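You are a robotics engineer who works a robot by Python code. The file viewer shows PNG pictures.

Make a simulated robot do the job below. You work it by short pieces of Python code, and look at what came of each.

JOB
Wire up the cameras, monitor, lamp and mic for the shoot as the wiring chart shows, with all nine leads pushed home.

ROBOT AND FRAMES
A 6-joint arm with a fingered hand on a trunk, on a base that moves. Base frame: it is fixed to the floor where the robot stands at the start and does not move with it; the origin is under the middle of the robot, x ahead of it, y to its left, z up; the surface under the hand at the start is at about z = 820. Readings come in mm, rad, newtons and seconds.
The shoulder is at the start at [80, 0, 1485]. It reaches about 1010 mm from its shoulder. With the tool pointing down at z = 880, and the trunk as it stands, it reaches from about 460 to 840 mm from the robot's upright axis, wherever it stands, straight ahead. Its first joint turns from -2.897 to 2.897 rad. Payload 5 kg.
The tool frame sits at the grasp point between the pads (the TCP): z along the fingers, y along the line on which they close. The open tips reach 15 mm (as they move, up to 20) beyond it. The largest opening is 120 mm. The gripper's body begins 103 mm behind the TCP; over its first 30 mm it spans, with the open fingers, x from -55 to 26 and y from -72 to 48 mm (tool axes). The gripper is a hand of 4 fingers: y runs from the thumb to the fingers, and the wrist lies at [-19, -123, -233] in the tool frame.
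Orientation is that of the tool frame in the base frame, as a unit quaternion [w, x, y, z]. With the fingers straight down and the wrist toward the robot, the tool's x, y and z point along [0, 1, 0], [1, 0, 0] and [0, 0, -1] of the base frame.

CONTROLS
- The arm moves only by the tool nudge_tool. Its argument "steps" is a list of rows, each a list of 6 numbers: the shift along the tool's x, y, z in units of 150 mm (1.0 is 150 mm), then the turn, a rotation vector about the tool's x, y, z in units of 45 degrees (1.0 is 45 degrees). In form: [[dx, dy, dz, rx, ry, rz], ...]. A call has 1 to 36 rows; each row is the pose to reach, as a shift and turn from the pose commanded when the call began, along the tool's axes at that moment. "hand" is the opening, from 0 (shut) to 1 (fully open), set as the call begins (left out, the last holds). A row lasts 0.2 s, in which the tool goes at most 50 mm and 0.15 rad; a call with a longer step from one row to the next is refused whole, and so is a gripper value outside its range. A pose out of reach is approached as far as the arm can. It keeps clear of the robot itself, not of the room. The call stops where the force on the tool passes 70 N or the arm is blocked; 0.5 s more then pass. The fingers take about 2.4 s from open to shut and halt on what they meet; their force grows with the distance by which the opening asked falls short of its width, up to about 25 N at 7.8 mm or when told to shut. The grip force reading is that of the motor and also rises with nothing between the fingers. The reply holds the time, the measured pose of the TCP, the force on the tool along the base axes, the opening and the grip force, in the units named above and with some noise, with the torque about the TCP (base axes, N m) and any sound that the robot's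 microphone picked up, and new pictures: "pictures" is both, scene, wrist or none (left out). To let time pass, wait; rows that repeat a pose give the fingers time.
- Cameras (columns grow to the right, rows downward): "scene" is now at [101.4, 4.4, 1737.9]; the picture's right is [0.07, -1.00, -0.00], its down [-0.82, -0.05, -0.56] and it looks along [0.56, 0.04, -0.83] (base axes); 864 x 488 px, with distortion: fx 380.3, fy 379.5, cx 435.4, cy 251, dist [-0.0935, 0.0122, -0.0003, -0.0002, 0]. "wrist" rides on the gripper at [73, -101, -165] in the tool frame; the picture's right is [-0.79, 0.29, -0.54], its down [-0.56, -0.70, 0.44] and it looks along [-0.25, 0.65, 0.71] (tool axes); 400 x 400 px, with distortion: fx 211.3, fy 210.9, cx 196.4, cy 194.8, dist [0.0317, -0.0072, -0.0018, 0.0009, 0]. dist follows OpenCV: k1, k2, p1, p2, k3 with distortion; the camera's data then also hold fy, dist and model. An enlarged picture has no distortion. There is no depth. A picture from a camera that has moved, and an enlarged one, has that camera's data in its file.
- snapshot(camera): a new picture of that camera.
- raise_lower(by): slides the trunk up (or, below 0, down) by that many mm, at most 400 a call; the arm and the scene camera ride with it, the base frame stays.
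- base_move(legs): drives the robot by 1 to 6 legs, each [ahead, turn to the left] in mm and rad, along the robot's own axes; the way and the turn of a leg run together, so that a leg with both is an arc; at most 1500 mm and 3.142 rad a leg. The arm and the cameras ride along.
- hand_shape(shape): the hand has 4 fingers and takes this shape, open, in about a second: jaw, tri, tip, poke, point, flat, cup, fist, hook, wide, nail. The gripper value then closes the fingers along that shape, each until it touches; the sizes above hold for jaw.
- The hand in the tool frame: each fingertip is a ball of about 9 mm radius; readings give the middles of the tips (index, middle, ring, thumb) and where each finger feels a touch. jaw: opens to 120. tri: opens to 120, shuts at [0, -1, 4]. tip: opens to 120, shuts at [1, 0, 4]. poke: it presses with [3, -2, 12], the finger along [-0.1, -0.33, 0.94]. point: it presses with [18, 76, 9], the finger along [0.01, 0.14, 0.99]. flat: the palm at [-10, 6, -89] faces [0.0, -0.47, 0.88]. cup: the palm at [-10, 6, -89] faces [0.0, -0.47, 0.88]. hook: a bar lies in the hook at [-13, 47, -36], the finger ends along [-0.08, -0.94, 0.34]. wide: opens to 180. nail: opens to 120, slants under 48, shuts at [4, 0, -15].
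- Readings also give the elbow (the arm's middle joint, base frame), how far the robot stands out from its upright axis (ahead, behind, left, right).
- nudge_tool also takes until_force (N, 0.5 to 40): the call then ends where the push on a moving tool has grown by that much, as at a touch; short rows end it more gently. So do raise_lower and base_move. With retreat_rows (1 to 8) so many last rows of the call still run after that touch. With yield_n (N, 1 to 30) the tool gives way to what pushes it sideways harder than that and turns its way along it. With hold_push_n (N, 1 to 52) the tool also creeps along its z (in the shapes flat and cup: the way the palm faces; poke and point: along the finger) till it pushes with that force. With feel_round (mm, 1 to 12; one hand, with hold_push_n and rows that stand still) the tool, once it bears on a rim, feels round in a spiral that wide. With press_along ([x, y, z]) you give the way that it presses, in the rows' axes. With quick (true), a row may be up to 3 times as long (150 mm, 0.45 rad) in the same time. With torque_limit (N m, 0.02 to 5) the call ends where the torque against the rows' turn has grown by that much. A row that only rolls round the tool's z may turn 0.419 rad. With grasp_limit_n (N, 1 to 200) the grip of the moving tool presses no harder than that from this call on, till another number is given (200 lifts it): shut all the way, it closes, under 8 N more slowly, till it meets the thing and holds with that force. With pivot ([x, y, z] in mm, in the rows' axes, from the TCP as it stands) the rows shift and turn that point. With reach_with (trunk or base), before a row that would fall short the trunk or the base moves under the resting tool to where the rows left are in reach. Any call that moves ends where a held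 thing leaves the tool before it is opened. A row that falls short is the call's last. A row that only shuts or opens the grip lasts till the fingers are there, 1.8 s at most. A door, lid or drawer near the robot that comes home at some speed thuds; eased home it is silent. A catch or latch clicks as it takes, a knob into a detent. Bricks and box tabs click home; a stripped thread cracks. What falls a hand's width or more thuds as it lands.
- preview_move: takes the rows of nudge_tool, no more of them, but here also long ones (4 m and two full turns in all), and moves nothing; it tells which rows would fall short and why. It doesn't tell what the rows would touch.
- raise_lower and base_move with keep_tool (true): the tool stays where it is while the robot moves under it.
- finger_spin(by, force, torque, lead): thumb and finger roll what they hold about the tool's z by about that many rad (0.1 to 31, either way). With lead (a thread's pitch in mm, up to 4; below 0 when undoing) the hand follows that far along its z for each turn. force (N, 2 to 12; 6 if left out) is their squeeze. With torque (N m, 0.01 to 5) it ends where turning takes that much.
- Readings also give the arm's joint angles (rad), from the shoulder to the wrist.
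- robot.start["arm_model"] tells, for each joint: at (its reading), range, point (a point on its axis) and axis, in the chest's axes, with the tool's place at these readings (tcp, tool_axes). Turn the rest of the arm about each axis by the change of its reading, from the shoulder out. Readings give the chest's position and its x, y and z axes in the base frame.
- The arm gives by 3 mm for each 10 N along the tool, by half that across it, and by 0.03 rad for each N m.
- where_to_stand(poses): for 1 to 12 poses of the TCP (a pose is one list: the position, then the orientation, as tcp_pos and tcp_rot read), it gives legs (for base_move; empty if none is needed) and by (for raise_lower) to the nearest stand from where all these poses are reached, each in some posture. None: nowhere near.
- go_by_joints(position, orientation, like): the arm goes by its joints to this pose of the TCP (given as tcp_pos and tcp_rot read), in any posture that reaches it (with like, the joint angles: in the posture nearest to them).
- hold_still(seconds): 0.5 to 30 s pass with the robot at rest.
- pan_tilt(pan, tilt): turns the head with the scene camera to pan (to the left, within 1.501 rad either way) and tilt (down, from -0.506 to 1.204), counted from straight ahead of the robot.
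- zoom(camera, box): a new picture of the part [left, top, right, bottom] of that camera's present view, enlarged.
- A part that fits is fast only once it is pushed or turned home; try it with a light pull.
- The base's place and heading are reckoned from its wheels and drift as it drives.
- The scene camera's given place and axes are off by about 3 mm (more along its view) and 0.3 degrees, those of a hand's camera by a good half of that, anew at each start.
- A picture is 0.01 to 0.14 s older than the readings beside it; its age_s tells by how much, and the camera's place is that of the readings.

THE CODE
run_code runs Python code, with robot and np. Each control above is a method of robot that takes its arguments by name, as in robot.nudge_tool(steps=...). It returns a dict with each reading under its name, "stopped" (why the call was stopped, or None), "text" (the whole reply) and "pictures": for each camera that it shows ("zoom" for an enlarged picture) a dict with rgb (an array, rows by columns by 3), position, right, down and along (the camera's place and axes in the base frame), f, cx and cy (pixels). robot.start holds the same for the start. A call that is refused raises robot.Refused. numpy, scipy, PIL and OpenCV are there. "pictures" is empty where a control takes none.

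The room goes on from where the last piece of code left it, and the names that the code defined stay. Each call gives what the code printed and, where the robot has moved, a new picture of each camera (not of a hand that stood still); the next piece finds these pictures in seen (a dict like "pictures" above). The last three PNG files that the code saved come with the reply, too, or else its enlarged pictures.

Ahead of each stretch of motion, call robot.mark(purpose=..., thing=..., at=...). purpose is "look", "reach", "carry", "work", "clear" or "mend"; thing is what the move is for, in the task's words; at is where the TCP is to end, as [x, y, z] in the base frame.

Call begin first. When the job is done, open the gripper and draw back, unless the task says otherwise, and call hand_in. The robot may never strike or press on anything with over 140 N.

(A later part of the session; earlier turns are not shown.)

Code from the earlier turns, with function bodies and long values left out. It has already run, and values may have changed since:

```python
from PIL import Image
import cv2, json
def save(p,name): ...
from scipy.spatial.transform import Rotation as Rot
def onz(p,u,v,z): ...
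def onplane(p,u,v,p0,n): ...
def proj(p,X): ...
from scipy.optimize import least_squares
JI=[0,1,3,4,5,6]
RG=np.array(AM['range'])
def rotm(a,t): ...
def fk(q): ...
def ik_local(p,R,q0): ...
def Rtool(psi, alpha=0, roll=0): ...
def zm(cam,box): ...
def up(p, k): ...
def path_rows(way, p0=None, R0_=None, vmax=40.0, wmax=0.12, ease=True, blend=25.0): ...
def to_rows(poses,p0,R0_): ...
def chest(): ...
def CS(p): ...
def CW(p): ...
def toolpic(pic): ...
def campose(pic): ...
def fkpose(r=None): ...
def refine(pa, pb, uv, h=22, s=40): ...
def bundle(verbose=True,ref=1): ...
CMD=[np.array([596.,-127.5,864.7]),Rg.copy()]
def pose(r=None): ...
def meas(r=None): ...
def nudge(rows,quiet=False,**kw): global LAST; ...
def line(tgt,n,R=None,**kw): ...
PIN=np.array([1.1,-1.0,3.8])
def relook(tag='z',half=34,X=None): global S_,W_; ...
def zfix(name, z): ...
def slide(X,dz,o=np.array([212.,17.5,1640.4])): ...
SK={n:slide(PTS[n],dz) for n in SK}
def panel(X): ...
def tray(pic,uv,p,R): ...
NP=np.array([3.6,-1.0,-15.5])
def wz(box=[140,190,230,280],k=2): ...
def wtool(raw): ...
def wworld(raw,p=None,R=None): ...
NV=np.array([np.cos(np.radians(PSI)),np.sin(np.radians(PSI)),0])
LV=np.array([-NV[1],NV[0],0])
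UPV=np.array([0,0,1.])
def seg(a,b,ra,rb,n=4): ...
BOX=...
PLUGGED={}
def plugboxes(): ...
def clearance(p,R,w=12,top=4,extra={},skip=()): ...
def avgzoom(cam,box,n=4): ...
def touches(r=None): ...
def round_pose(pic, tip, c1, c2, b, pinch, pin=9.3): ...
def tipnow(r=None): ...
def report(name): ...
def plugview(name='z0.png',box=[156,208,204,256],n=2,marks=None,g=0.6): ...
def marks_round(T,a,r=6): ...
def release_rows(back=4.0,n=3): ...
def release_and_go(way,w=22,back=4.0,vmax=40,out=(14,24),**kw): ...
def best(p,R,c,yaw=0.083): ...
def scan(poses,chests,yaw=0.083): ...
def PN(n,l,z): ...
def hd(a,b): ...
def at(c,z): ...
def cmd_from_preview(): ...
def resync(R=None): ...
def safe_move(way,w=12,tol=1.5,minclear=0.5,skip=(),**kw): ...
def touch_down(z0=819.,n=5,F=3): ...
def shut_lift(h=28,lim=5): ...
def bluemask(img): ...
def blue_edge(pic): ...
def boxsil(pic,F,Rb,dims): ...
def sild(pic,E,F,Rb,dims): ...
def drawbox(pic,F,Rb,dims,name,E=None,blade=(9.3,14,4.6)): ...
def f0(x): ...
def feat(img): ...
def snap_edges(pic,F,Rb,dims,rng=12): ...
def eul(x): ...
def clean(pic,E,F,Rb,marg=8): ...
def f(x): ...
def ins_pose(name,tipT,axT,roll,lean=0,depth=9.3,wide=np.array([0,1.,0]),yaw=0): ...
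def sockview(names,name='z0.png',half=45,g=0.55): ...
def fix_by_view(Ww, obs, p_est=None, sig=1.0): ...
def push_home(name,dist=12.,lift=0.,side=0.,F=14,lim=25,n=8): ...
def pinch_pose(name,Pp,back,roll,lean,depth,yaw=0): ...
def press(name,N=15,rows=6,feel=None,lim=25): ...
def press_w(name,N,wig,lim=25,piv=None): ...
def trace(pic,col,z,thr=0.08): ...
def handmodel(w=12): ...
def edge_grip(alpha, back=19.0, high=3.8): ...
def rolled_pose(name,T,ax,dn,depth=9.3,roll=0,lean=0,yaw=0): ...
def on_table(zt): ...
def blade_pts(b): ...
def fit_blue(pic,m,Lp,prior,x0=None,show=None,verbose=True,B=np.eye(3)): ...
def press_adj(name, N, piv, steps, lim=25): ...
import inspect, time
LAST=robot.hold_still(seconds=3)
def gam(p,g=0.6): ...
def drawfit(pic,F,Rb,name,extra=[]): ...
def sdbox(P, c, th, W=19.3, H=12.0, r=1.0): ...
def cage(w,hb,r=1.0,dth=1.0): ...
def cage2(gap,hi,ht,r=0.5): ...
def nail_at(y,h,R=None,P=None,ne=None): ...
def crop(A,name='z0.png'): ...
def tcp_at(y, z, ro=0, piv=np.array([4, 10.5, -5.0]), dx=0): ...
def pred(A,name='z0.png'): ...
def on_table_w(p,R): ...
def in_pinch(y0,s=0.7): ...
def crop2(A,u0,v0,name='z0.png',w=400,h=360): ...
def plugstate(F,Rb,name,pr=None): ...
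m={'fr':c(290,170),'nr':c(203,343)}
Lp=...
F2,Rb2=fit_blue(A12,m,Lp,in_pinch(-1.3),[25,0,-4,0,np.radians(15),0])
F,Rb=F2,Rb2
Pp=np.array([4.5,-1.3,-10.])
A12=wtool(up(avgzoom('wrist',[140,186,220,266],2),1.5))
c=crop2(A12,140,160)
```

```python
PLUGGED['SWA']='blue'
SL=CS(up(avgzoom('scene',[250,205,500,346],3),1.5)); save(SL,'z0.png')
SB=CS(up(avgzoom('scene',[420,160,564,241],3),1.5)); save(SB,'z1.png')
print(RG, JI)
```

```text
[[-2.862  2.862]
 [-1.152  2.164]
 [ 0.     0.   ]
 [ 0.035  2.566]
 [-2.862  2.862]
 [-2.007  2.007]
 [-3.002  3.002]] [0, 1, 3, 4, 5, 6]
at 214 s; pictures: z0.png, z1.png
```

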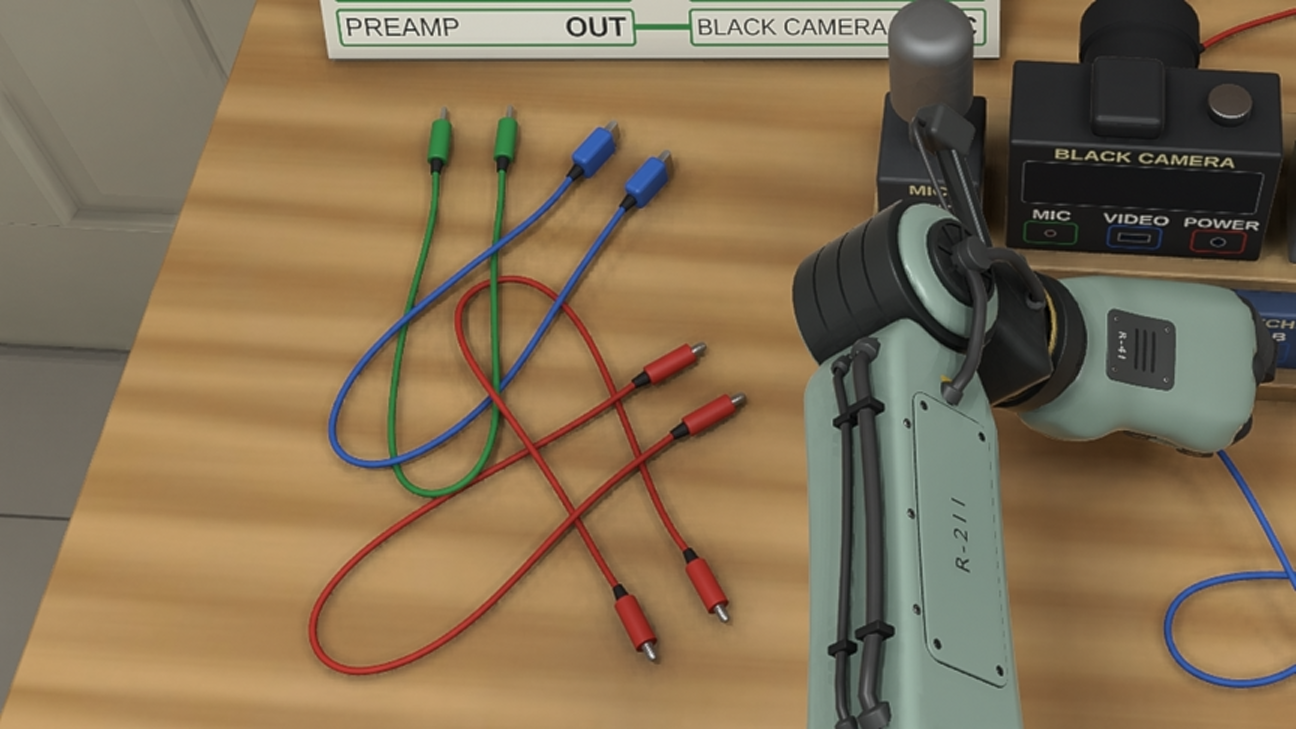

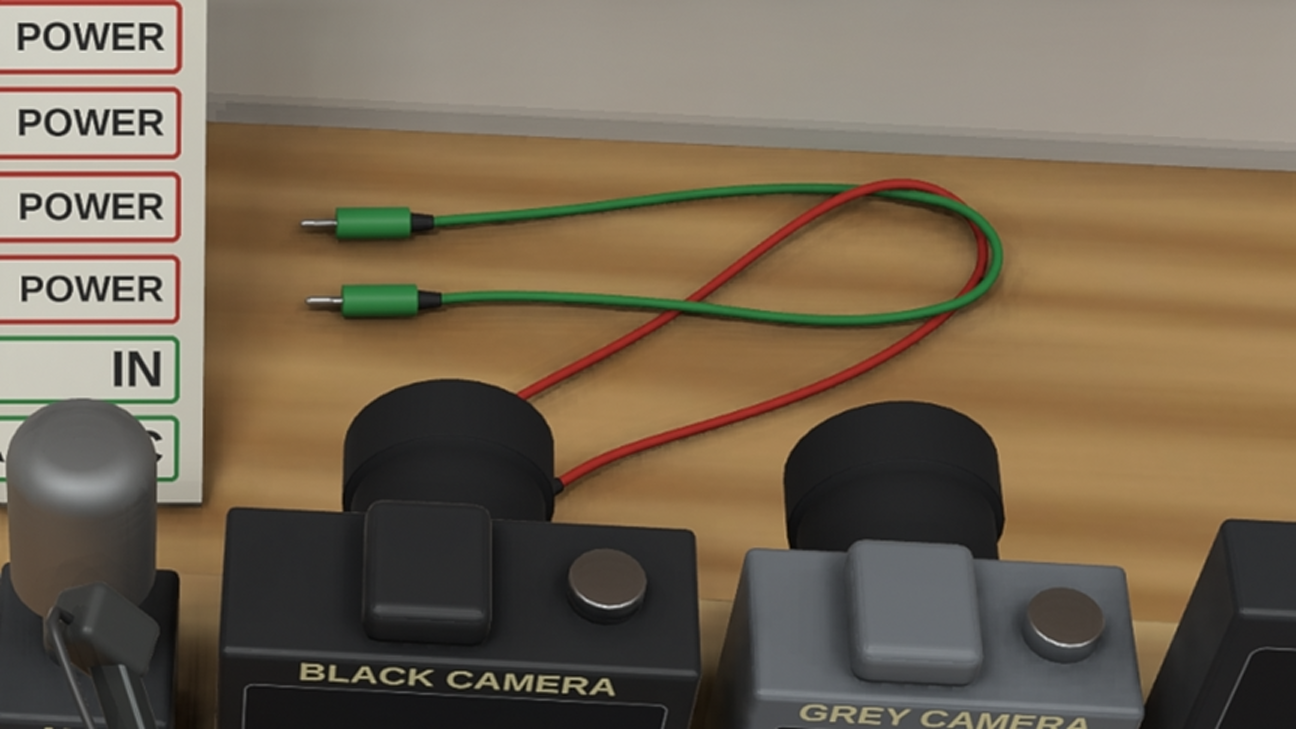

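```python
PX={'g1':(SL,(444,121),(437,160),825.3),'g2':(SL,(509,119),(503,158),825.3),'bE':(SL,(606,137),(581,165),829.5),'bF':(SL,(660,167),(634,195),829.5),
'r1':(SL,(692,353),(647,376),826),'r2':(SL,(732,404),(686,427),826),'r3':(SL,(647,643),(623,597),826),'r4':(SL,(717,605),(694,560),826),
'g3':(SB,(337,224),(411,222),825.3),'g4':(SB,(342,301),(418,300),825.3)}
LO={}
for k,(P,f_,r_,z) in PX.items():
    a_,b_=onz(P,*f_,z),onz(P,*r_,z); LO[k]=((a_+b_)/2,hd(a_,b_)); print(k,((a_+b_)/2).round(1),panel((a_+b_)/2).round(1),'hd',round(hd(a_,b_),1),'len',np.linalg.norm(a_-b_).round(1))
def plen(P,pts): X=np.array([onz(P,*p,822) for p in pts]); return np.linalg.norm(np.diff(X,axis=0),axis=1).sum().round()
print('green L',plen(SL,[(436,172),(425,260),(402,340),(392,420),(397,470),(420,493),(455,488),(485,455),(496,400),(494,280),(502,170)]))
print('blue',plen(SL,[(570,177),(495,250),(410,315),(350,380),(332,430),(345,458),(385,464),(450,432),(505,380),(560,300),(624,208)]))
print('r12',plen(SL,[(636,383),(530,450),(420,510),(335,580),(313,635),(330,665),(380,668),(460,628),(577,515),(675,435)]))
print('r34',plen(SL,[(617,586),(577,515),(495,395),(462,345),(460,305),(490,281),(535,282),(575,315),(617,398),(650,490),(689,549)]))
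print('green B',plen(SB,[(434,221),(600,205),(780,188),(900,194),(965,212),(997,255),(975,295),(900,318),(800,318),(600,298),(441,299)]))
print('red B',plen(SB,[(518,398),(690,300),(800,220),(870,188),(920,183),(970,215),(982,265),(945,318),(850,375),(720,420),(610,456),(562,484)]))
for nm,uv in {'r5 relief':(560,485),'r5 cord':(610,456),'r6 cord':(518,398),'r6 cord2':(600,355),'table back':(600,137),'table back2':(1200,165),'chart foot':(200,502)}.items(): print(nm,panel(onz(SB,*uv,822)).round(0))
print('chart foot L',panel(onz(SL,328,57,820)).round(),panel(onz(SL,998,57,820)).round())
Sf=CS(robot.snapshot(camera='scene')['pictures']['scene']); print(Sf['position'])
nb=panel(onz(SB,600,137,820))[0]
for uv in [(450,8),(700,22),(248,8),(302,118),(443,117)]:
    print(uv,[panel(onplane(Sf,*uv,PN(n,0,0),NV)).round() for n in (nb,nb+20)])
for z in (1300,1400,1500): print(z,panel(onz(Sf,490,47,z)).round())
```

```text
g1 [864.2 432.4 825.3] [138.4 431.7 825.3] hd 9.1 len 29.9
g2 [871.7 393.4 825.3] [142.4 392.2 825.3] hd 9.2 len 29.9
bE [867.3 336.7 829.5] [133.3 336.1 829.5] hd -22.6 len 24.8
bF [850.2 299.3 829.5] [113.1 300.3 829.5] hd -24.8 len 24.8
r1 [729.8 257.2 826. ] [-10.5 268.6 826. ] hd -49.5 len 28.3
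r2 [701.1 228.  826. ] [-41.6 241.9 826. ] hd -50.7 len 28.4
r3 [577.5 239.3 826. ] [-163.8  263.7  826. ] hd -141.2 len 29.4
r4 [603.4 207.9 826. ] [-140.6  230.2  826. ] hd -142.7 len 29.0
g3 [1126.9   58.2  825.3] [368.2  36.5 825.3] hd 100.7 len 28.3
g4 [1087.3   51.6  825.3] [328.2  33.4 825.3] hd 99.6 len 28.5
green L 462.0
blue 464.0
r12 463.0
r34 457.0
green B 460.0
red B 454.0
r5 relief [245. -34. 822.]
r5 cord [260. -52. 822.]
r6 cord [286. -19. 822.]
r6 cord2 [309. -49. 822.]
table back [424. -51. 822.]
table back2 [ 424. -283.  822.]
chart foot [229.  96. 822.]
chart foot L [203. 519. 820.] [231.  96. 820.]
[ 210.332   15.762 1753.58 ]
(450, 8) [array([ 426.,   97., 1363.]), array([ 446.,   97., 1355.])]
(700, 22) [array([ 426., -510., 1372.]), array([ 446., -522., 1365.])]
(248, 8) [array([ 426.,  600., 1362.]), array([ 446.,  611., 1353.])]
(302, 118) [array([ 426.,  549., 1029.]), array([ 446.,  559., 1014.])]
(443, 117) [array([ 426.,  108., 1048.]), array([ 446.,  108., 1034.])]
1300 [ 365.   -4. 1300.]
1400 [ 164.   13. 1400.]
1500 [ -38.   30. 1500.]
at 214 s; pictures: none, as the robot has not moved
```

```python
def pick_pose(c,h,alpha=0,back=7.,z=815.):
    # c: body centre, h: heading; nail pinch `back` behind the body centre
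    R=Rtool(h,alpha); d=np.array([np.cos(np.radians(h)),np.sin(np.radians(h)),0])
    return at(c-d*back,z+15.5)-R@NP,R
TR=np.array([33.5,-5.7,-5.]); AR=eul(np.radians([-5,-8,0]))[:,0]
PO={}
for k in ('g1','g2','bF','r1','r2','r3','r4','g3','g4'): PO[k]=pick_pose(*LO[k])
PO['r5']=pick_pose(PN(230,-16,826),135,15); PO['r6']=pick_pose(PN(261,10,826),135,15)
Te,axe,dne=edge_grip(47,21.5)
for k in ('bE','bF'):
    R=Rtool(LO[k][1],47); PO[k+'tilt']=(at(LO[k][0],833)-R[:,0]*5-R@PIN,R)
R=Rtool(-85,47); PO['Ctilt']=(PN(-115,-225,833),R)
for nm,ro,le in [('PREIN',0,0),('PREOUT',0,0),('MICOUT',0,0),('BCMIC',-20,0),('BCPOW',25,0),('GCPOW',-12,0),('V5',12,0),('V9',0,0),('V15',35,0),('MONPOW',0,0),('LAMP',0,0)]:
    PO[nm]=ins_pose(nm,TR,AR,ro,le); print(nm,clearance(*PO[nm],12,2))
PO['SWB']=ins_pose('SWB',np.array([34,-1.8,-9.]),np.array([1,0,0.]),0,16); print('SWB',clearance(*PO['SWB'],19,3))
for nm in ('BCVID','MONVID'): PO[nm]=rolled_pose(nm,Te,axe,dne)
print(chest(),panel(np.r_[111.7,1.8,0]))
def stand_scan(nb,lb,names,yaw=0.083,zs=(1150,1225,1300,1375,1450,1525)):
    print('stand',nb,lb,yaw,'  z:',zs)
    for nm in names:
        s=''
        for z in zs:
            q,e=best(*PO[nm],PN(nb,lb,z),yaw); s+=' | '+('%.2f %5.2f'%(q[3],q[5]) if e<0.5 else 'no %.0f'%e).ljust(10)
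        print(nm.ljust(7),s)
t0=time.time(); stand_scan(-572,70,list(PO)); print(time.time()-t0)
```

```text
PREIN [(8.0, 'palm', 'michead'), (8.5, 'thumb', 'low')]
PREOUT [(-4.2, 'flange', 'michead'), (3.5, 'cam', 'michead')]
MICOUT [(-14.0, 'palm', 'michead'), (-9.9, 'thumb', 'michead')]
BCMIC [(-15.1, 'thumb', 'michead'), (-14.0, 'palm', 'michead')]
BCPOW [(-8.1, 'palm', 'GC'), (-6.6, 'thumb', 'BC')]
GCPOW [(-16.4, 'thumb', 'BC'), (-0.1, 'thumb', 'GC')]
V5 [(-4.1, 'flange', 'MON'), (1.4, 'palm', 'MON')]
V9 [(-9.0, 'cam', 'MON'), (-6.9, 'flange', 'MON')]
V15 [(-6.6, 'flange', 'LAMP'), (1.4, 'cam', 'LAMP')]
MONPOW [(-17.6, 'thumb', 'MON'), (-14.0, 'palm', 'MON')]
LAMP [(-17.2, 'thumb', 'LAMP'), (-12.6, 'palm', 'LAMP')]
SWB [(-4.0, 'thumb', 'plug SWA'), (1.9, 'index', 'plug SWOUT'), (8.7, 'index', 'base')]
(array([ 109.4,    3.1, 1502.2]), np.float64(0.08269279397732943)) [-648.087   66.678    0.   ]
stand -572 70 0.083   z: (1150, 1225, 1300, 1375, 1450, 1525)
g1       | no 11      | no 19      | no 32      | no 49      | no 70      | no 97     
g2       | 0.38 -1.96 | no 7       | no 19      | no 37      | no 58      | no 86     
bF       | no 9       | 0.24 -2.01 | no 13      | no 29      | no 50      | no 76     
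r1       | no 201     | no 85      | no 39      | no 21      | no 1       | no 27     
r2       | no 207     | no 174     | no 78      | no 43      | no 7       | no 9      
r3       | no 97      | no 70      | no 39      | no 4       | 1.54 -1.85 | 1.28 -1.67
r4       | no 104     | no 77      | no 46      | no 11      | 1.50 -1.88 | 1.24 -1.69
g3       | no 1       | no 11      | no 27      | no 50      | no 81      | no 119    
g4       | 0.85 -1.26 | 0.71 -1.08 | 0.35 -0.79 | no 21      | no 51      | no 89     
r5       | 0.67 -1.60 | 0.43 -1.42 | no 11      | no 30      | no 54      | no 84     
r6       | no 1       | no 10      | no 24      | no 43      | no 68      | no 98     
bEtilt   | no 15      | 0.64 -1.94 | no 12      | no 30      | no 54      | no 83     
bFtilt   | no 31      | no 6       | 0.62 -1.88 | no 13      | no 38      | no 67     
Ctilt    | no 73      | no 61      | no 42      | no 15      | no 16      | 0.34 -1.62
PREIN    | no 128     | no 107     | no 80      | no 48      | no 9       | 1.10 -1.85
PREOUT   | no 118     | no 96      | no 69      | no 38      | 1.40 -2.01 | 1.16 -1.82
MICOUT   | no 135     | no 121     | no 99      | no 71      | no 36      | 1.22 -1.98
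BCMIC    | no 77      | no 72      | no 62      | no 44      | no 20      | 1.01 -1.95
BCPOW    | no 162     | no 130     | no 96      | no 58      | no 17      | 1.39 -1.88
GCPOW    | no 55      | no 42      | no 23      | 1.62 -2.01 | 1.46 -1.89 | 1.25 -1.75
V5       | no 77      | no 46      | no 12      | 1.52 -1.89 | 1.34 -1.71 | 1.10 -1.51
V9       | no 28      | no 1       | 1.59 -1.87 | 1.45 -1.72 | 1.26 -1.56 | 1.00 -1.37
V15      | no 15      | 0.83 -1.96 | 0.67 -1.77 | no 1       | no 20      | no 43     
MONPOW   | no 35      | no 11      | 1.54 -1.93 | 1.44 -1.80 | 1.29 -1.64 | 1.07 -1.47
LAMP     | 1.39 -2.00 | 1.38 -1.90 | 1.31 -1.78 | 1.20 -1.63 | 1.03 -1.47 | 0.74 -1.27
SWB      | no 24      | 2.16 -1.98 | 2.05 -1.81 | 1.90 -1.63 | 1.70 -1.46 | 1.47 -1.28
BCVID    | 2.29 -2.00 | 2.20 -1.88 | 2.08 -1.74 | 1.92 -1.60 | 1.72 -1.46 | 1.48 -1.32
MONVID   | no 17      | no 1       | 1.49 -1.91 | 1.32 -1.80 | 1.09 -1.66 | 0.71 -1.49
22.34559416770935
at 214 s; pictures: none, as the robot has not moved
```

```python
AR=eul(np.radians([-5,8,0]))[:,0]
for nm,ro,le in [('PREIN',0,2),('PREOUT',0,4),('MICOUT',0,8),('BCMIC',-15,8),('BCPOW',25,8),('GCPOW',-12,8),('V5',12,2),('V9',0,2),('V15',35,0),('MONPOW',0,8),('LAMP',0,8)]:
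    PO[nm]=ins_pose(nm,TR,AR,ro,le); print(nm,clearance(*PO[nm],12,2))
def ranges(nb,lb,names,yaw=0.083,zs=np.arange(1125,1561,50)):
    out=[]
    for nm in names:
        ok=[]; 
        for z in zs:
            Rz=rotm(UPV,yaw); p,R=PO[nm]; pl=Rz.T@(p-PN(nb,lb,z)); Rl=Rz.T@R; w=pl+Rl@np.array([-19.43,-122.9,-233.05]); az=-np.arctan2(w[1],w[0]-80)
            for s5,s7 in [(0,0),(-0.7,1.8)]:
                q,e=ik_local(pl,Rl,[az,0.5,0,1.0,s5,-1.5,s7])
                if e<0.5: break
            if e<0.5 and q[5]>-1.98 and q[3]>0.25: ok.append(z)
        out.append('%s:%s'%(nm,'%d-%d'%(ok[0],ok[-1]) if ok else '--'))
    print((nb,lb,yaw),'  '.join(out))
for st in [(-572,70),(-572,150),(-572,230),(-648,67)]: ranges(*st,list(PO))
```

```text
PREIN [(12.7, 'index', 'low'), (12.9, 'thumb', 'low')]
PREOUT [(12.1, 'thumb', 'low'), (12.8, 'index', 'low')]
MICOUT [(11.5, 'thumb', 'shelf'), (11.6, 'index', 'shelf')]
BCMIC [(7.5, 'thumb', 'shelf'), (11.4, 'thumb', 'micbase')]
BCPOW [(5.1, 'index', 'shelf'), (12.3, 'index', 'BC')]
GCPOW [(1.9, 'index', 'plug GCVID'), (9.1, 'thumb', 'shelf')]
V5 [(11.8, 'thumb', 'low'), (12.5, 'index', 'low')]
V9 [(2.4, 'cam', 'MON'), (11.5, 'thumb', 'low')]
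V15 [(7.2, 'index', 'base'), (10.0, 'cam', 'LAMP')]
MONPOW [(11.5, 'thumb', 'shelf'), (11.6, 'index', 'shelf')]
LAMP [(11.5, 'thumb', 'shelf'), (11.6, 'index', 'shelf')]
(-572, 70, 0.083) g1:--  g2:--  bF:--  r1:--  r2:1475-1475  r3:1425-1525  r4:1425-1525  g3:1125-1125  g4:1125-1275  r5:1125-1225  r6:1125-1125  bEtilt:1225-1225  bFtilt:1275-1275  Ctilt:--  PREIN:1425-1525  PREOUT:1375-1525  MICOUT:1425-1525  BCMIC:1375-1525  BCPOW:1375-1525  GCPOW:1225-1525  V5:1275-1525  V9:1175-1525  V15:1225-1425  MONPOW:1175-1525  LAMP:1125-1525  SWB:1275-1525  BCVID:1175-1525  MONVID:1275-1525
(-572, 150, 0.083) g1:1225-1275  g2:1275-1325  bF:1325-1325  r1:1475-1475  r2:1525-1525  r3:1475-1525  r4:1475-1525  g3:--  g4:1125-1225  r5:--  r6:--  bEtilt:1225-1325  bFtilt:1275-1375  Ctilt:1375-1375  PREIN:1375-1525  PREOUT:1325-1525  MICOUT:1375-1525  BCMIC:1325-1525  BCPOW:1375-1525  GCPOW:1175-1525  V5:1225-1525  V9:1125-1525  V15:1125-1325  MONPOW:1125-1525  LAMP:1125-1525  SWB:1225-1525  BCVID:1225-1525  MONVID:1275-1475
(-572, 230, 0.083) g1:1275-1375  g2:1275-1375  bF:1375-1375  r1:1475-1525  r2:1525-1525  r3:1525-1525  r4:1525-1525  g3:--  g4:1125-1125  r5:--  r6:--  bEtilt:1225-1375  bFtilt:1225-1425  Ctilt:1275-1375  PREIN:1325-1525  PREOUT:1275-1525  MICOUT:1325-1525  BCMIC:1225-1525  BCPOW:1375-1525  GCPOW:1125-1525  V5:1175-1525  V9:1125-1525  V15:--  MONPOW:1125-1525  LAMP:1125-1475  SWB:1175-1525  BCVID:1275-1525  MONVID:1225-1325
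(-648, 67, 0.083) g1:--  g2:--  bF:--  r1:--  r2:--  r3:1425-1525  r4:1425-1525  g3:--  g4:--  r5:--  r6:--  bEtilt:--  bFtilt:1125-1175  Ctilt:--  PREIN:1375-1525  PREOUT:1325-1525  MICOUT:1375-1525  BCMIC:1325-1525  BCPOW:1375-1525  GCPOW:1225-1525  V5:1225-1525  V9:1125-1525  V15:1125-1325  MONPOW:1125-1525  LAMP:1125-1525  SWB:1225-1525  BCVID:1125-1525  MONVID:1175-1475
at 214 s; pictures: none, as the robot has not moved
```

```python
print([l for l in robot.start['text'].split('\n') if 'stands' in l or 'tcp_pos' in l])
print([l for l in LAST['text'].split('\n') if 'stands' in l or 'robot x' in l])
PO['r5_0']=pick_pose(PN(230,-16,826),135,0); PO['r5_120']=pick_pose(PN(230,-16,826),122,8); PO['r6_120']=pick_pose(PN(261,10,826),122,8)
for k in ('r5','r5_0','r5_120','r6','r6_120','g4','g3'): print(k,clearance(*PO[k],24,3,skip=('table',)), panel(PO[k][0]+PO[k][1]@np.array([-19.4,-122.9,-233])).round())
for st in [(-572,110),(-572,130)]: ranges(*st,['g1','g2','bE'+'tilt','bF','r1','r2','r3','r4','g3','g4','r5','r5_0','r5_120','r6','r6_120','V15','Ctilt'],zs=np.arange(1100,1561,25))
Wn=CW(robot.snapshot(camera='wrist')['pictures']['wrist'])
```

```text
['tcp_pos: [519.0, -372.6, 1185.7]', 'stands out: [611.0, 296.0, 338.0, 447.0]']
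['robot x, y, heading: [111.7, 1.8, 0.084]', 'stands out: [662.0, 296.0, 338.0, 338.0]']
r5 [(14.2, 'cam', 'GClens'), (17.3, 'flange', 'GClens'), (35.8, 'cam', 'BC')] [ 192. -160. 1035.]
r5_0 [(4.1, 'cam', 'BC'), (6.6, 'cam', 'BClens'), (9.1, 'flange', 'GClens')] [ 156. -117. 1048.]
r5_120 [(2.2, 'flange', 'GClens'), (3.2, 'cam', 'BClens'), (13.1, 'cam', 'BC')] [ 149. -125. 1043.]
r6 [(26.2, 'cam', 'BClens'), (41.3, 'flange', 'GClens'), (42.9, 'cam', 'GClens')] [ 223. -134. 1035.]
r6_120 [(-1.7, 'cam', 'BClens'), (15.0, 'flange', 'GClens'), (44.1, 'cam', 'BC')] [ 180.  -99. 1043.]
g4 [(31.5, 'flange', 'BClens'), (68.9, 'flange', 'GClens'), (70.2, 'cam', 'BClens')] [ 209.   -7. 1048.]
g3 [(64.7, 'flange', 'BClens'), (96.1, 'flange', 'GClens'), (105.7, 'cam', 'BClens')] [ 250.   -6. 1048.]
(-572, 110, 0.083) g1:1175-1175  g2:1225-1250  bEtilt:1225-1300  bF:--  r1:1450-1450  r2:1500-1500  r3:1425-1550  r4:1450-1550  g3:--  g4:1100-1275  r5:1100-1175  r5_0:1100-1350  r5_120:1100-1350  r6:--  r6_120:1100-1300  V15:1175-1400  Ctilt:1400-1400
(-572, 130, 0.083) g1:1200-1225  g2:1225-1300  bEtilt:1225-1325  bF:1300-1300  r1:1475-1475  r2:1500-1525  r3:1450-1550  r4:1450-1550  g3:--  g4:1100-1275  r5:1100-1125  r5_0:1100-1325  r5_120:1100-1325  r6:--  r6_120:1100-1275  V15:1150-1350  Ctilt:1375-1400
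at 214 s; pictures: none, as the robot has not moved
```

```python
def pick_pose(c,h,alpha=0,back=7.,z=815.,roll=0,dh=0):
    R=Rtool(h+dh,alpha,roll); d=np.array([np.cos(np.radians(h)),np.sin(np.radians(h)),0])
    return at(c-d*back,z+15.5)-R@NP,R
nm=[]
for k in ('g1','g2','bF','bE','r1','r2'):
    for al,ro in ((0,0),(8,0),(15,0),(8,6)):
        n_='%s_%d_%d'%(k,al,ro); PO[n_]=pick_pose(*LO[k],al,roll=ro); nm.append(n_)
ranges(-574,72,nm,zs=np.arange(1100,1561,25))
for name in ('MICOUT','BCMIC','BCPOW','GCPOW','MONPOW','LAMP','PREIN','PREOUT','V5','V9'):
    ro={'BCMIC':-15,'BCPOW':25,'GCPOW':-15,'V5':12}.get(name,0)
    print(name,[(le,clearance(*ins_pose(name,TR,AR,ro,le),12,1)[0]) for le in (0,3,6)])
```

```text
(-574, 72, 0.083) g1_0_0:--  g1_8_0:1125-1175  g1_15_0:1150-1250  g1_8_6:1150-1225  g2_0_0:1150-1150  g2_8_0:1175-1250  g2_15_0:1175-1300  g2_8_6:1200-1300  bF_0_0:--  bF_8_0:--  bF_15_0:1275-1275  bF_8_6:1300-1325  bE_0_0:--  bE_8_0:--  bE_15_0:--  bE_8_6:1225-1225  r1_0_0:1425-1425  r1_8_0:--  r1_15_0:--  r1_8_6:--  r2_0_0:1475-1475  r2_8_0:--  r2_15_0:--  r2_8_6:--
MICOUT [(0, (12.3, 'thumb', 'micbase')), (3, (12.8, 'thumb', 'micbase')), (6, (12.5, 'index', 'shelf'))]
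BCMIC [(0, (9.4, 'thumb', 'michead')), (3, (9.9, 'thumb', 'shelf')), (6, (8.5, 'thumb', 'shelf'))]
BCPOW [(0, (8.5, 'thumb', 'BC')), (3, (7.4, 'index', 'shelf')), (6, (6.0, 'index', 'shelf'))]
GCPOW [(0, (6.9, 'thumb', 'BC')), (3, (5.7, 'index', 'plug GCVID')), (6, (4.4, 'index', 'plug GCVID'))]
MONPOW [(0, (6.8, 'thumb', 'MON')), (3, (11.0, 'thumb', 'MON')), (6, (12.5, 'index', 'shelf'))]
LAMP [(0, (6.8, 'thumb', 'LAMP')), (3, (11.0, 'thumb', 'LAMP')), (6, (12.5, 'index', 'shelf'))]
PREIN [(0, (12.5, 'index', 'low')), (3, (12.8, 'index', 'low')), (6, (13.0, 'index', 'low'))]
PREOUT [(0, (11.2, 'thumb', 'low')), (3, (11.9, 'thumb', 'low')), (6, (12.4, 'thumb', 'low'))]
V5 [(0, (11.1, 'thumb', 'low')), (3, (12.2, 'thumb', 'low')), (6, (11.2, 'index', 'base'))]
V9 [(0, (2.4, 'cam', 'MON')), (3, (2.4, 'cam', 'MON')), (6, (4.1, 'cam', 'MON'))]
at 214 s; pictures: none, as the robot has not moved
```

```python
BOX['chart']=([205,96,820],[330,540,1175]); BOX['wallshelf']=([238,-600,1330],[430,700,1366]); BOX['wall']=([426,-900,700],[500,900,2000])
def armclear(q,c,yaw,r=42):
    Rz=rotm(UPV,yaw); pts=fk(q)[2]; E=Rz@pts[3]+c; W=Rz@pts[5]+c; out=[]
    S=np.array([panel(E+(W-E)*s) for s in np.linspace(0,1,16)])
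    for bn,(lo,hi) in BOX.items():
        d=np.linalg.norm(np.maximum(0,np.maximum(np.array(lo)-S,S-np.array(hi))),axis=1).min()-r; out.append((round(float(d)),bn))
    return min(out)
def top_chest(p,R,nb,lb,yaw=0.083,j4=0.3):
    for z in np.arange(1550,1090,-12.5):
        Rz=rotm(UPV,yaw); c=PN(nb,lb,z); pl=Rz.T@(p-c); Rl=Rz.T@R; w=pl+Rl@np.array([-19.43,-122.9,-233.05]); az=-np.arctan2(w[1],w[0]-80)
        if np.linalg.norm(w-SH)>WMAX: continue
        for s5,s7 in [(0,0),(-0.7,1.8)]:
            q,e=ik_local(pl,Rl,[az,0.8,0,0.7,s5,-1.5,s7])
            if e<0.5: break
        if e<0.5 and q[3]>j4: return z,q[[3,5]].round(2),armclear(q,c,yaw)
    return None
pts=fk(np.zeros(7)+np.array([0,0.5,0,0.3,0,0,0]))[2]; SH=pts[1]; WMAX=np.linalg.norm(pts[5]-pts[1])+3; print(SH,WMAX)
for lb in (72,100,125,150):
    print('l',lb)
    for nm,(cc,h,al) in {'r5':(PN(230,-16,826),135,0),'r5 8':(PN(230,-16,826),135,8),'r6 8':(PN(261,10,826),135,8),'g4':(LO['g4'][0],100,0),'g4 -8':(LO['g4'][0],100,-8),'g2':(LO['g2'][0],9,0),'g2 8':(LO['g2'][0],9,8),'g1 8':(LO['g1'][0],9,8),'bF':(LO['bF'][0],-24,0),'r2':(LO['r2'][0],-50,0),'r1':(LO['r1'][0],-50,0)}.items():
        p,R=pick_pose(cc,h,al); print('  ',nm,top_chest(p,R,-574,lb),clearance(p,R,24,1,skip=('table',)))
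```

```text
[79.896  0.188  0.1  ] 753.2296756320959
l 72
   r5 (np.float64(1362.5), array([ 0.42, -1.06]), (21, 'GChump')) [(4.1, 'cam', 'BC')]
   r5 8 (np.float64(1300.0), array([ 0.38, -1.23]), (17, 'GChump')) [(12.5, 'flange', 'GClens')]
   r6 8 (np.float64(1225.0), array([ 0.4 , -1.29]), (12, 'GChump')) [(5.9, 'cam', 'BClens')]
   g4 (np.float64(1287.5), array([ 0.4 , -0.83]), (19, 'BChump')) [(-7.8, 'cam', 'chart')]
   g4 -8 (np.float64(1300.0), array([ 0.44, -0.81]), (20, 'BChump')) [(-16.0, 'cam', 'chart')]
   g2 (np.float64(1150.0), array([ 0.35, -1.94]), (59, 'chart')) [(-9.9, 'cam', 'chart')]
   g2 8 (np.float64(1262.5), array([ 0.32, -1.71]), (89, 'chart')) [(13.0, 'cam', 'chart')]
   g1 8 (np.float64(1162.5), array([ 0.38, -1.88]), (94, 'chart')) [(17.2, 'cam', 'chart')]
   bF None [(-16.0, 'cam', 'chart')]
   r2 (np.float64(1500.0), array([ 0.36, -1.76]), (122, 'chart')) [(81.9, 'index', 'base')]
   r1 (np.float64(1437.5), array([ 0.43, -1.9 ]), (91, 'chart')) [(70.7, 'flange', 'chart')]
l 100
   r5 (np.float64(1350.0), array([ 0.35, -1.06]), (23, 'GChump')) [(4.1, 'cam', 'BC')]
   r5 8 (np.float64(1275.0), array([ 0.37, -1.27]), (15, 'GChump')) [(12.5, 'flange', 'GClens')]
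   r6 8 (np.float64(1200.0), array([ 0.34, -1.31]), (14, 'GChump')) [(5.9, 'cam', 'BClens')]
   g4 (np.float64(1275.0), array([ 0.41, -0.86]), (16, 'BChump')) [(-7.8, 'cam', 'chart')]
   g4 -8 (np.float64(1300.0), array([ 0.38, -0.77]), (24, 'BChump')) [(-16.0, 'cam', 'chart')]
   g2 (np.float64(1237.5), array([ 0.3, -1.8]), (59, 'chart')) [(-9.9, 'cam', 'chart')]
   g2 8 (np.float64(1300.0), array([ 0.44, -1.7 ]), (89, 'chart')) [(13.0, 'cam', 'chart')]
   g1 8 (np.float64(1250.0), array([ 0.31, -1.73]), (94, 'chart')) [(17.2, 'cam', 'chart')]
   bF None [(-16.0, 'cam', 'chart')]
   r2 (np.float64(1512.5), array([ 0.41, -1.76]), (122, 'chart')) [(81.9, 'index', 'base')]
   r1 (np.float64(1462.5), array([ 0.34, -1.8 ]), (91, 'chart')) [(70.7, 'flange', 'chart')]
l 125
   r5 (np.float64(1325.0), array([ 0.41, -1.14]), (19, 'GChump')) [(4.1, 'cam', 'BC')]
   r5 8 (np.float64(1250.0), array([ 0.33, -1.3 ]), (14, 'GChump')) [(12.5, 'flange', 'GClens')]
   r6 8 (np.float64(1162.5), array([ 0.31, -1.36]), (12, 'GChump')) [(5.9, 'cam', 'BClens')]
   g4 (np.float64(1262.5), array([ 0.41, -0.88]), (14, 'BChump')) [(-7.8, 'cam', 'chart')]
   g4 -8 (np.float64(1287.5), array([ 0.41, -0.81]), (16, 'michead')) [(-16.0, 'cam', 'chart')]
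   g2 (np.float64(1275.0), array([ 0.41, -1.79]), (59, 'chart')) [(-9.9, 'cam', 'chart')]
   g2 8 (np.float64(1337.5), array([ 0.43, -1.64]), (89, 'chart')) [(13.0, 'cam', 'chart')]
   g1 8 (np.float64(1287.5), array([ 0.42, -1.72]), (94, 'chart')) [(17.2, 'cam', 'chart')]
   bF (np.float64(1300.0), array([ 0.36, -1.94]), (17, 'chart')) [(-16.0, 'cam', 'chart')]
   r2 (np.float64(1525.0), array([ 0.4 , -1.73]), (122, 'chart')) [(81.9, 'index', 'base')]
   r1 (np.float64(1475.0), array([ 0.38, -1.81]), (91, 'chart')) [(70.7, 'flange', 'chart')]
l 150
   r5 (np.float64(1300.0), array([ 0.42, -1.19]), (16, 'GChump')) [(4.1, 'cam', 'BC')]
   r5 8 (np.float64(1212.5), array([ 0.34, -1.37]), (8, 'GChump')) [(12.5, 'flange', 'GClens')]
   r6 8 None [(5.9, 'cam', 'BClens')]
   g4 (np.float64(1250.0), array([ 0.36, -0.89]), (15, 'BChump')) [(-7.8, 'cam', 'chart')]
   g4 -8 (np.float64(1275.0), array([ 0.41, -0.83]), (9, 'michead')) [(-16.0, 'cam', 'chart')]
   g2 (np.float64(1312.5), array([ 0.41, -1.73]), (59, 'chart')) [(-9.9, 'cam', 'chart')]
   g2 8 (np.float64(1375.0), array([ 0.32, -1.53]), (89, 'chart')) [(13.0, 'cam', 'chart')]
   g1 8 (np.float64(1325.0), array([ 0.44, -1.67]), (94, 'chart')) [(17.2, 'cam', 'chart')]
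   bF (np.float64(1325.0), array([ 0.38, -1.91]), (17, 'chart')) [(-16.0, 'cam', 'chart')]
   r2 (np.float64(1537.5), array([ 0.36, -1.68]), (122, 'chart')) [(81.9, 'index', 'base')]
   r1 (np.float64(1487.5), array([ 0.39, -1.78]), (91, 'chart')) [(70.7, 'flange', 'chart')]
at 214 s; pictures: none, as the robot has not moved
```

```python
SC=CS(up(avgzoom('scene',[270,105,484,226],2),1.5)); save(SC,'z0.png')
```

```text
at 214 s; pictures: z0.png
```

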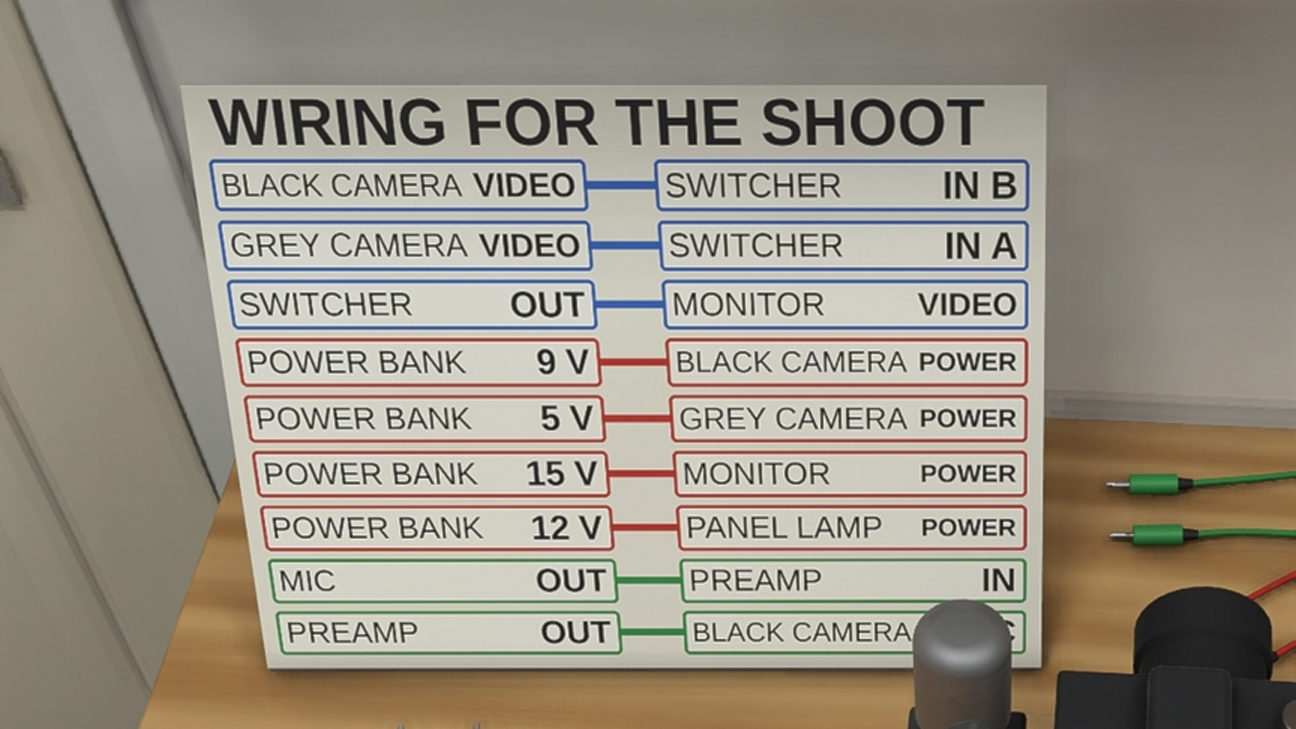

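```python
BLc,BRc=onz(SC,267,667,823),onz(SC,1041,667,823); e=(BLc-BRc)/np.linalg.norm(BLc-BRc); nh=np.cross(e,UPV)
def f(x):
    d=(nh*np.sin(x[0])+UPV*np.cos(x[0]))*x[1]; return np.r_[proj(SC,BLc+d)-[180,85],proj(SC,BRc+d)-[1047,85]]
s=least_squares(f,[0.3,300]); d=(nh*np.sin(s.x[0])+UPV*np.cos(s.x[0]))*s.x[1]
print(np.degrees(s.x[0]),s.x[1],s.fun.round(1),[panel(X).round() for X in (BLc,BRc,BLc+d,BRc+d)])
```

```text
30.149719150820747 301.2453732915072 [-0.  -0.5 -0.2  0.5] [array([201., 518., 823.]), array([228.,  95., 823.]), array([ 352.,  527., 1083.]), array([ 379.,  105., 1083.])]
at 214 s; pictures: none, as the robot has not moved
```

```python
del BOX['chart']
for i in range(6):
    z0=820+i*44; BOX['chartR%d'%i]=([220+i*25,95,z0],[400,250,z0+44]); BOX['chartL%d'%i]=([200+i*25,250,z0],[400,530,z0+44])
def release_and_go(way,w=24,back=4.0,vmax=45,wmax=0.14,out=(14,24),side=0.,dry=False,**kw):
    p0,R0_=pose(); rel=[(p+LV*side*min(1,(k+1)/2),R) for k,(p,R) in enumerate(release_rows(back))]; p1=rel[-1][0]; zt=R0_[:,2]
    first=[(p1-NV*out[0]*0.3-zt*out[1]*0.25,R0_),(p1-NV*out[0]-zt*out[1]*0.8,R0_)]
    poses=rel+first+path_rows(way,first[-1][0],R0_,vmax,wmax,True,25.)
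    c,yaw=chest(); Rz=rotm(UPV,yaw); q=np.array(LAST['joint angles']); worst=[];emax=0; Q=[]
    for p,R in poses[2:]:
        q,e=ik_local(Rz.T@(p-c),Rz.T@R,q); emax=max(emax,e); worst.append(clearance(p,R,w,1,skip=[])[0]); Q.append(q[JI])
    print('rows',len(poses),'ik err',round(emax,1),'qmin',np.min(Q,0).round(2),'qmax',np.max(Q,0).round(2),'clear',sorted(worst)[:3])
    if dry: return
    assert emax<3
    r=nudge(to_rows(poses[:36],p0,R0_),hand=w/120,**kw)
    if len(poses)>36 and r['stopped'] is None: r=nudge(to_rows(poses[36:],*pose()),**kw)
    return r
pk,Rk=pick_pose(LO['r4'][0],LO['r4'][1]+360)
hov=pk+UPV*50
way=[(PN(-105,55,890),Rtool(50,5)),(PN(-125,140,895),Rtool(135,0)),(hov,Rk)]
release_and_go(way,w=26,back=9,side=2,dry=True)
```

```text
rows 33 ik err 0.0 qmin [-0.15 -0.13  1.19 -0.72 -1.82 -1.92] qmax [ 0.06  0.38  1.9   0.65 -1.11  1.88] clear [(-2.0, 'index', 'plug SWA'), (1.4, 'index', 'plug SWA'), (14.1, 'index', 'plug SWA')]
at 214 s; pictures: none, as the robot has not moved
```

```python
robot.mark(purpose='reach',thing='red lead plug',at=[float(v) for v in pk])
r=release_and_go(way,w=26,back=9,side=2)
resync(CMD[1])
save(up(zm('scene',[430,235,574,316]),1.3),'z1.png')
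def hoverview(X,half=45,name='z0.png',n=2,marks=()):
    full=robot.snapshot(camera='wrist')['pictures']['wrist']; u,v=np.clip(proj(wworld(full),X),half,400-half)
    Ww=wworld(up(avgzoom('wrist',[u-half,v-half,u+half,v+half],n),2)); img=gam(Ww,0.75).copy()
    for M in marks:
        u,v=proj(Ww,M); cv2.drawMarker(img,(int(round(u)),int(round(v))),(0,255,255),cv2.MARKER_CROSS,11,1); print('mark',np.round([u,v],1))
    Image.fromarray(img).save(name); return Ww
def ends(c,h,L=14.2): d=np.array([np.cos(np.radians(h)),np.sin(np.radians(h)),0]); return [c+d*(L+9.3),c+d*L,c-d*L,c-d*(L+9)]
Wh=hoverview(LO['r4'][0],marks=ends(*LO['r4']))
```

```text
rows 33 ik err 0.0 qmin [-0.15 -0.13  1.19 -0.72 -1.82 -1.92] qmax [ 0.06  0.38  1.9   0.65 -1.11  1.88] clear [(-2.0, 'index', 'plug SWA'), (1.4, 'index', 'plug SWA'), (14.1, 'index', 'plug SWA')]
t 221.1 p [616.5 217.  862.9] F [-0.1, -0.1, 0.1] T [-0.02, 0.02, 0.0] w 26.4 ff 0.0 stop None
   tips [3.9, 22.9, -14.0] [3.6, -24.2, -16.1] q [-0.147, 0.368, 0.0, 1.204, 0.6, -1.799, -1.936]
   > joints allow a turn about the tool's z of: [4.014, -0.873]
   cmd [611.223 215.088 865.   ] fk [615.727 217.573 861.502] dR [ 0.513 -1.521  0.441]
   resync preview [614.2 217.2 863. ] meas [616.1 217.3 862.2]
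mark [234.3 302. ]
mark [300.8 342.1]
mark [495.6 459.7]
mark [554.8 495.4]
at 221 s; pictures: scene, wrist, z1.png, z0.png
```

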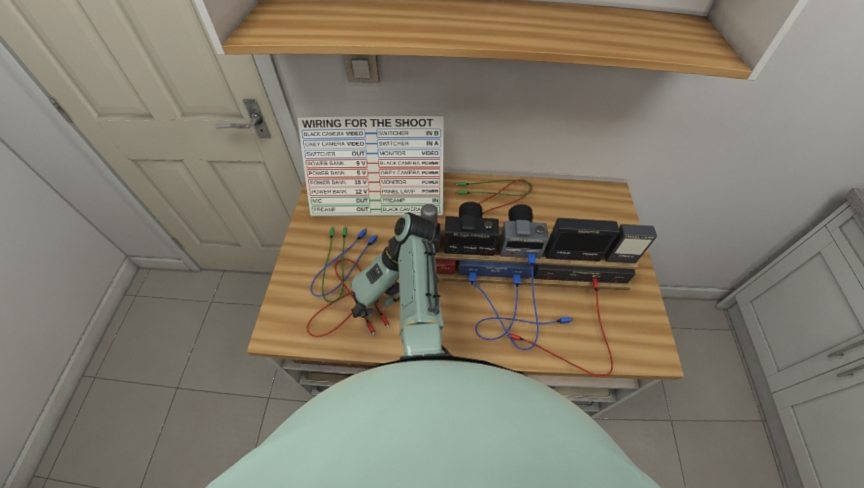

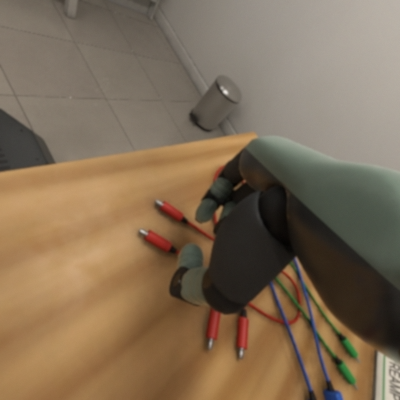

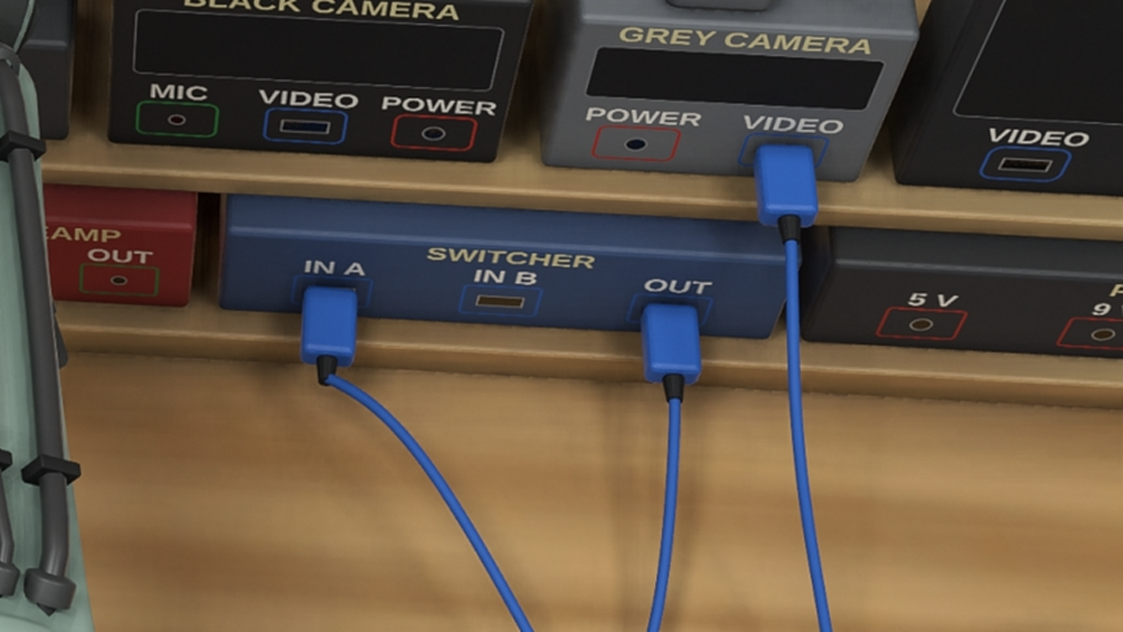

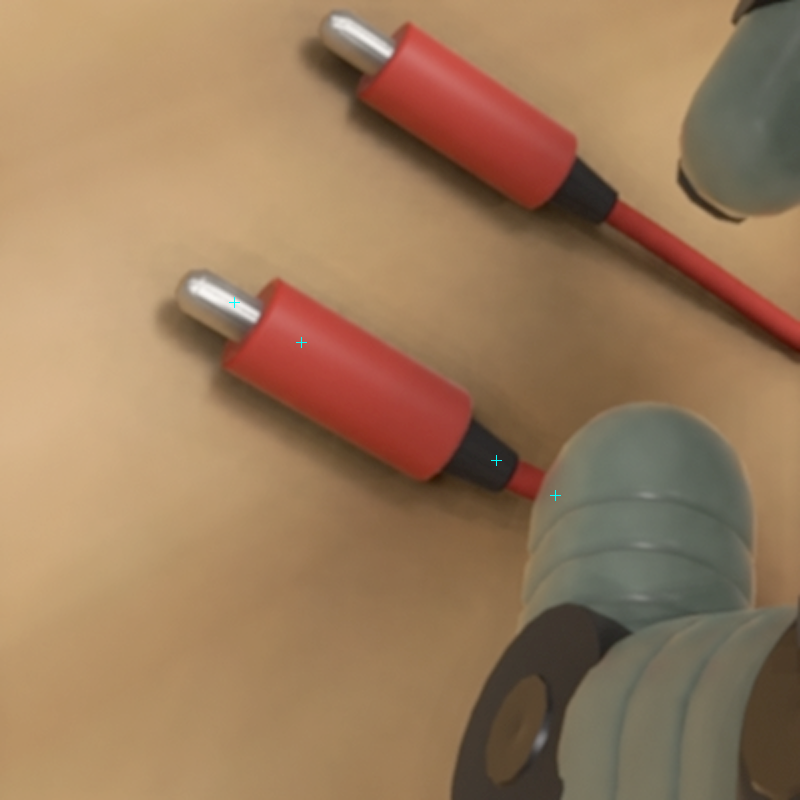

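```python
def sync():
    R=Rot.from_matrix([pose(LAST)[1],fkpose()[1]]).mean().as_matrix(); pm=meas()[0]
    F_=cmd_from_preview(); T=np.array(LAST['fingertips']); pv=(F_-(R@T.T).T).mean(0)
    CMD[0]=(pv+pm)/2; CMD[1]=R; print('sync preview',pv.round(1),'meas',pm.round(1),'dR',np.degrees(Rot.from_matrix(pose(LAST)[1]@fkpose()[1].T).as_rotvec()).round(2))
sync()
Wh=hoverview(LO['r4'][0],marks=ends(*LO['r4']))
def locate(W,f_,r_,z=825.9):
    a_,b_=onz(W,*f_,z),onz(W,*r_,z); c_=(a_+b_)/2; print(c_.round(1),panel(c_).round(1),'hd',round(hd(a_,b_),1),'len',np.linalg.norm(a_-b_).round(1)); return c_,hd(a_,b_)
```

```text
sync preview [615.3 217.5 862.7] meas [616.1 217.3 862.2] dR [-0.02  0.11  0.06]
mark [235.9 297.8]
mark [301.6 339.3]
mark [493.3 460.8]
mark [551.5 497.7]
at 221 s; pictures: scene, wrist, z0.png
```

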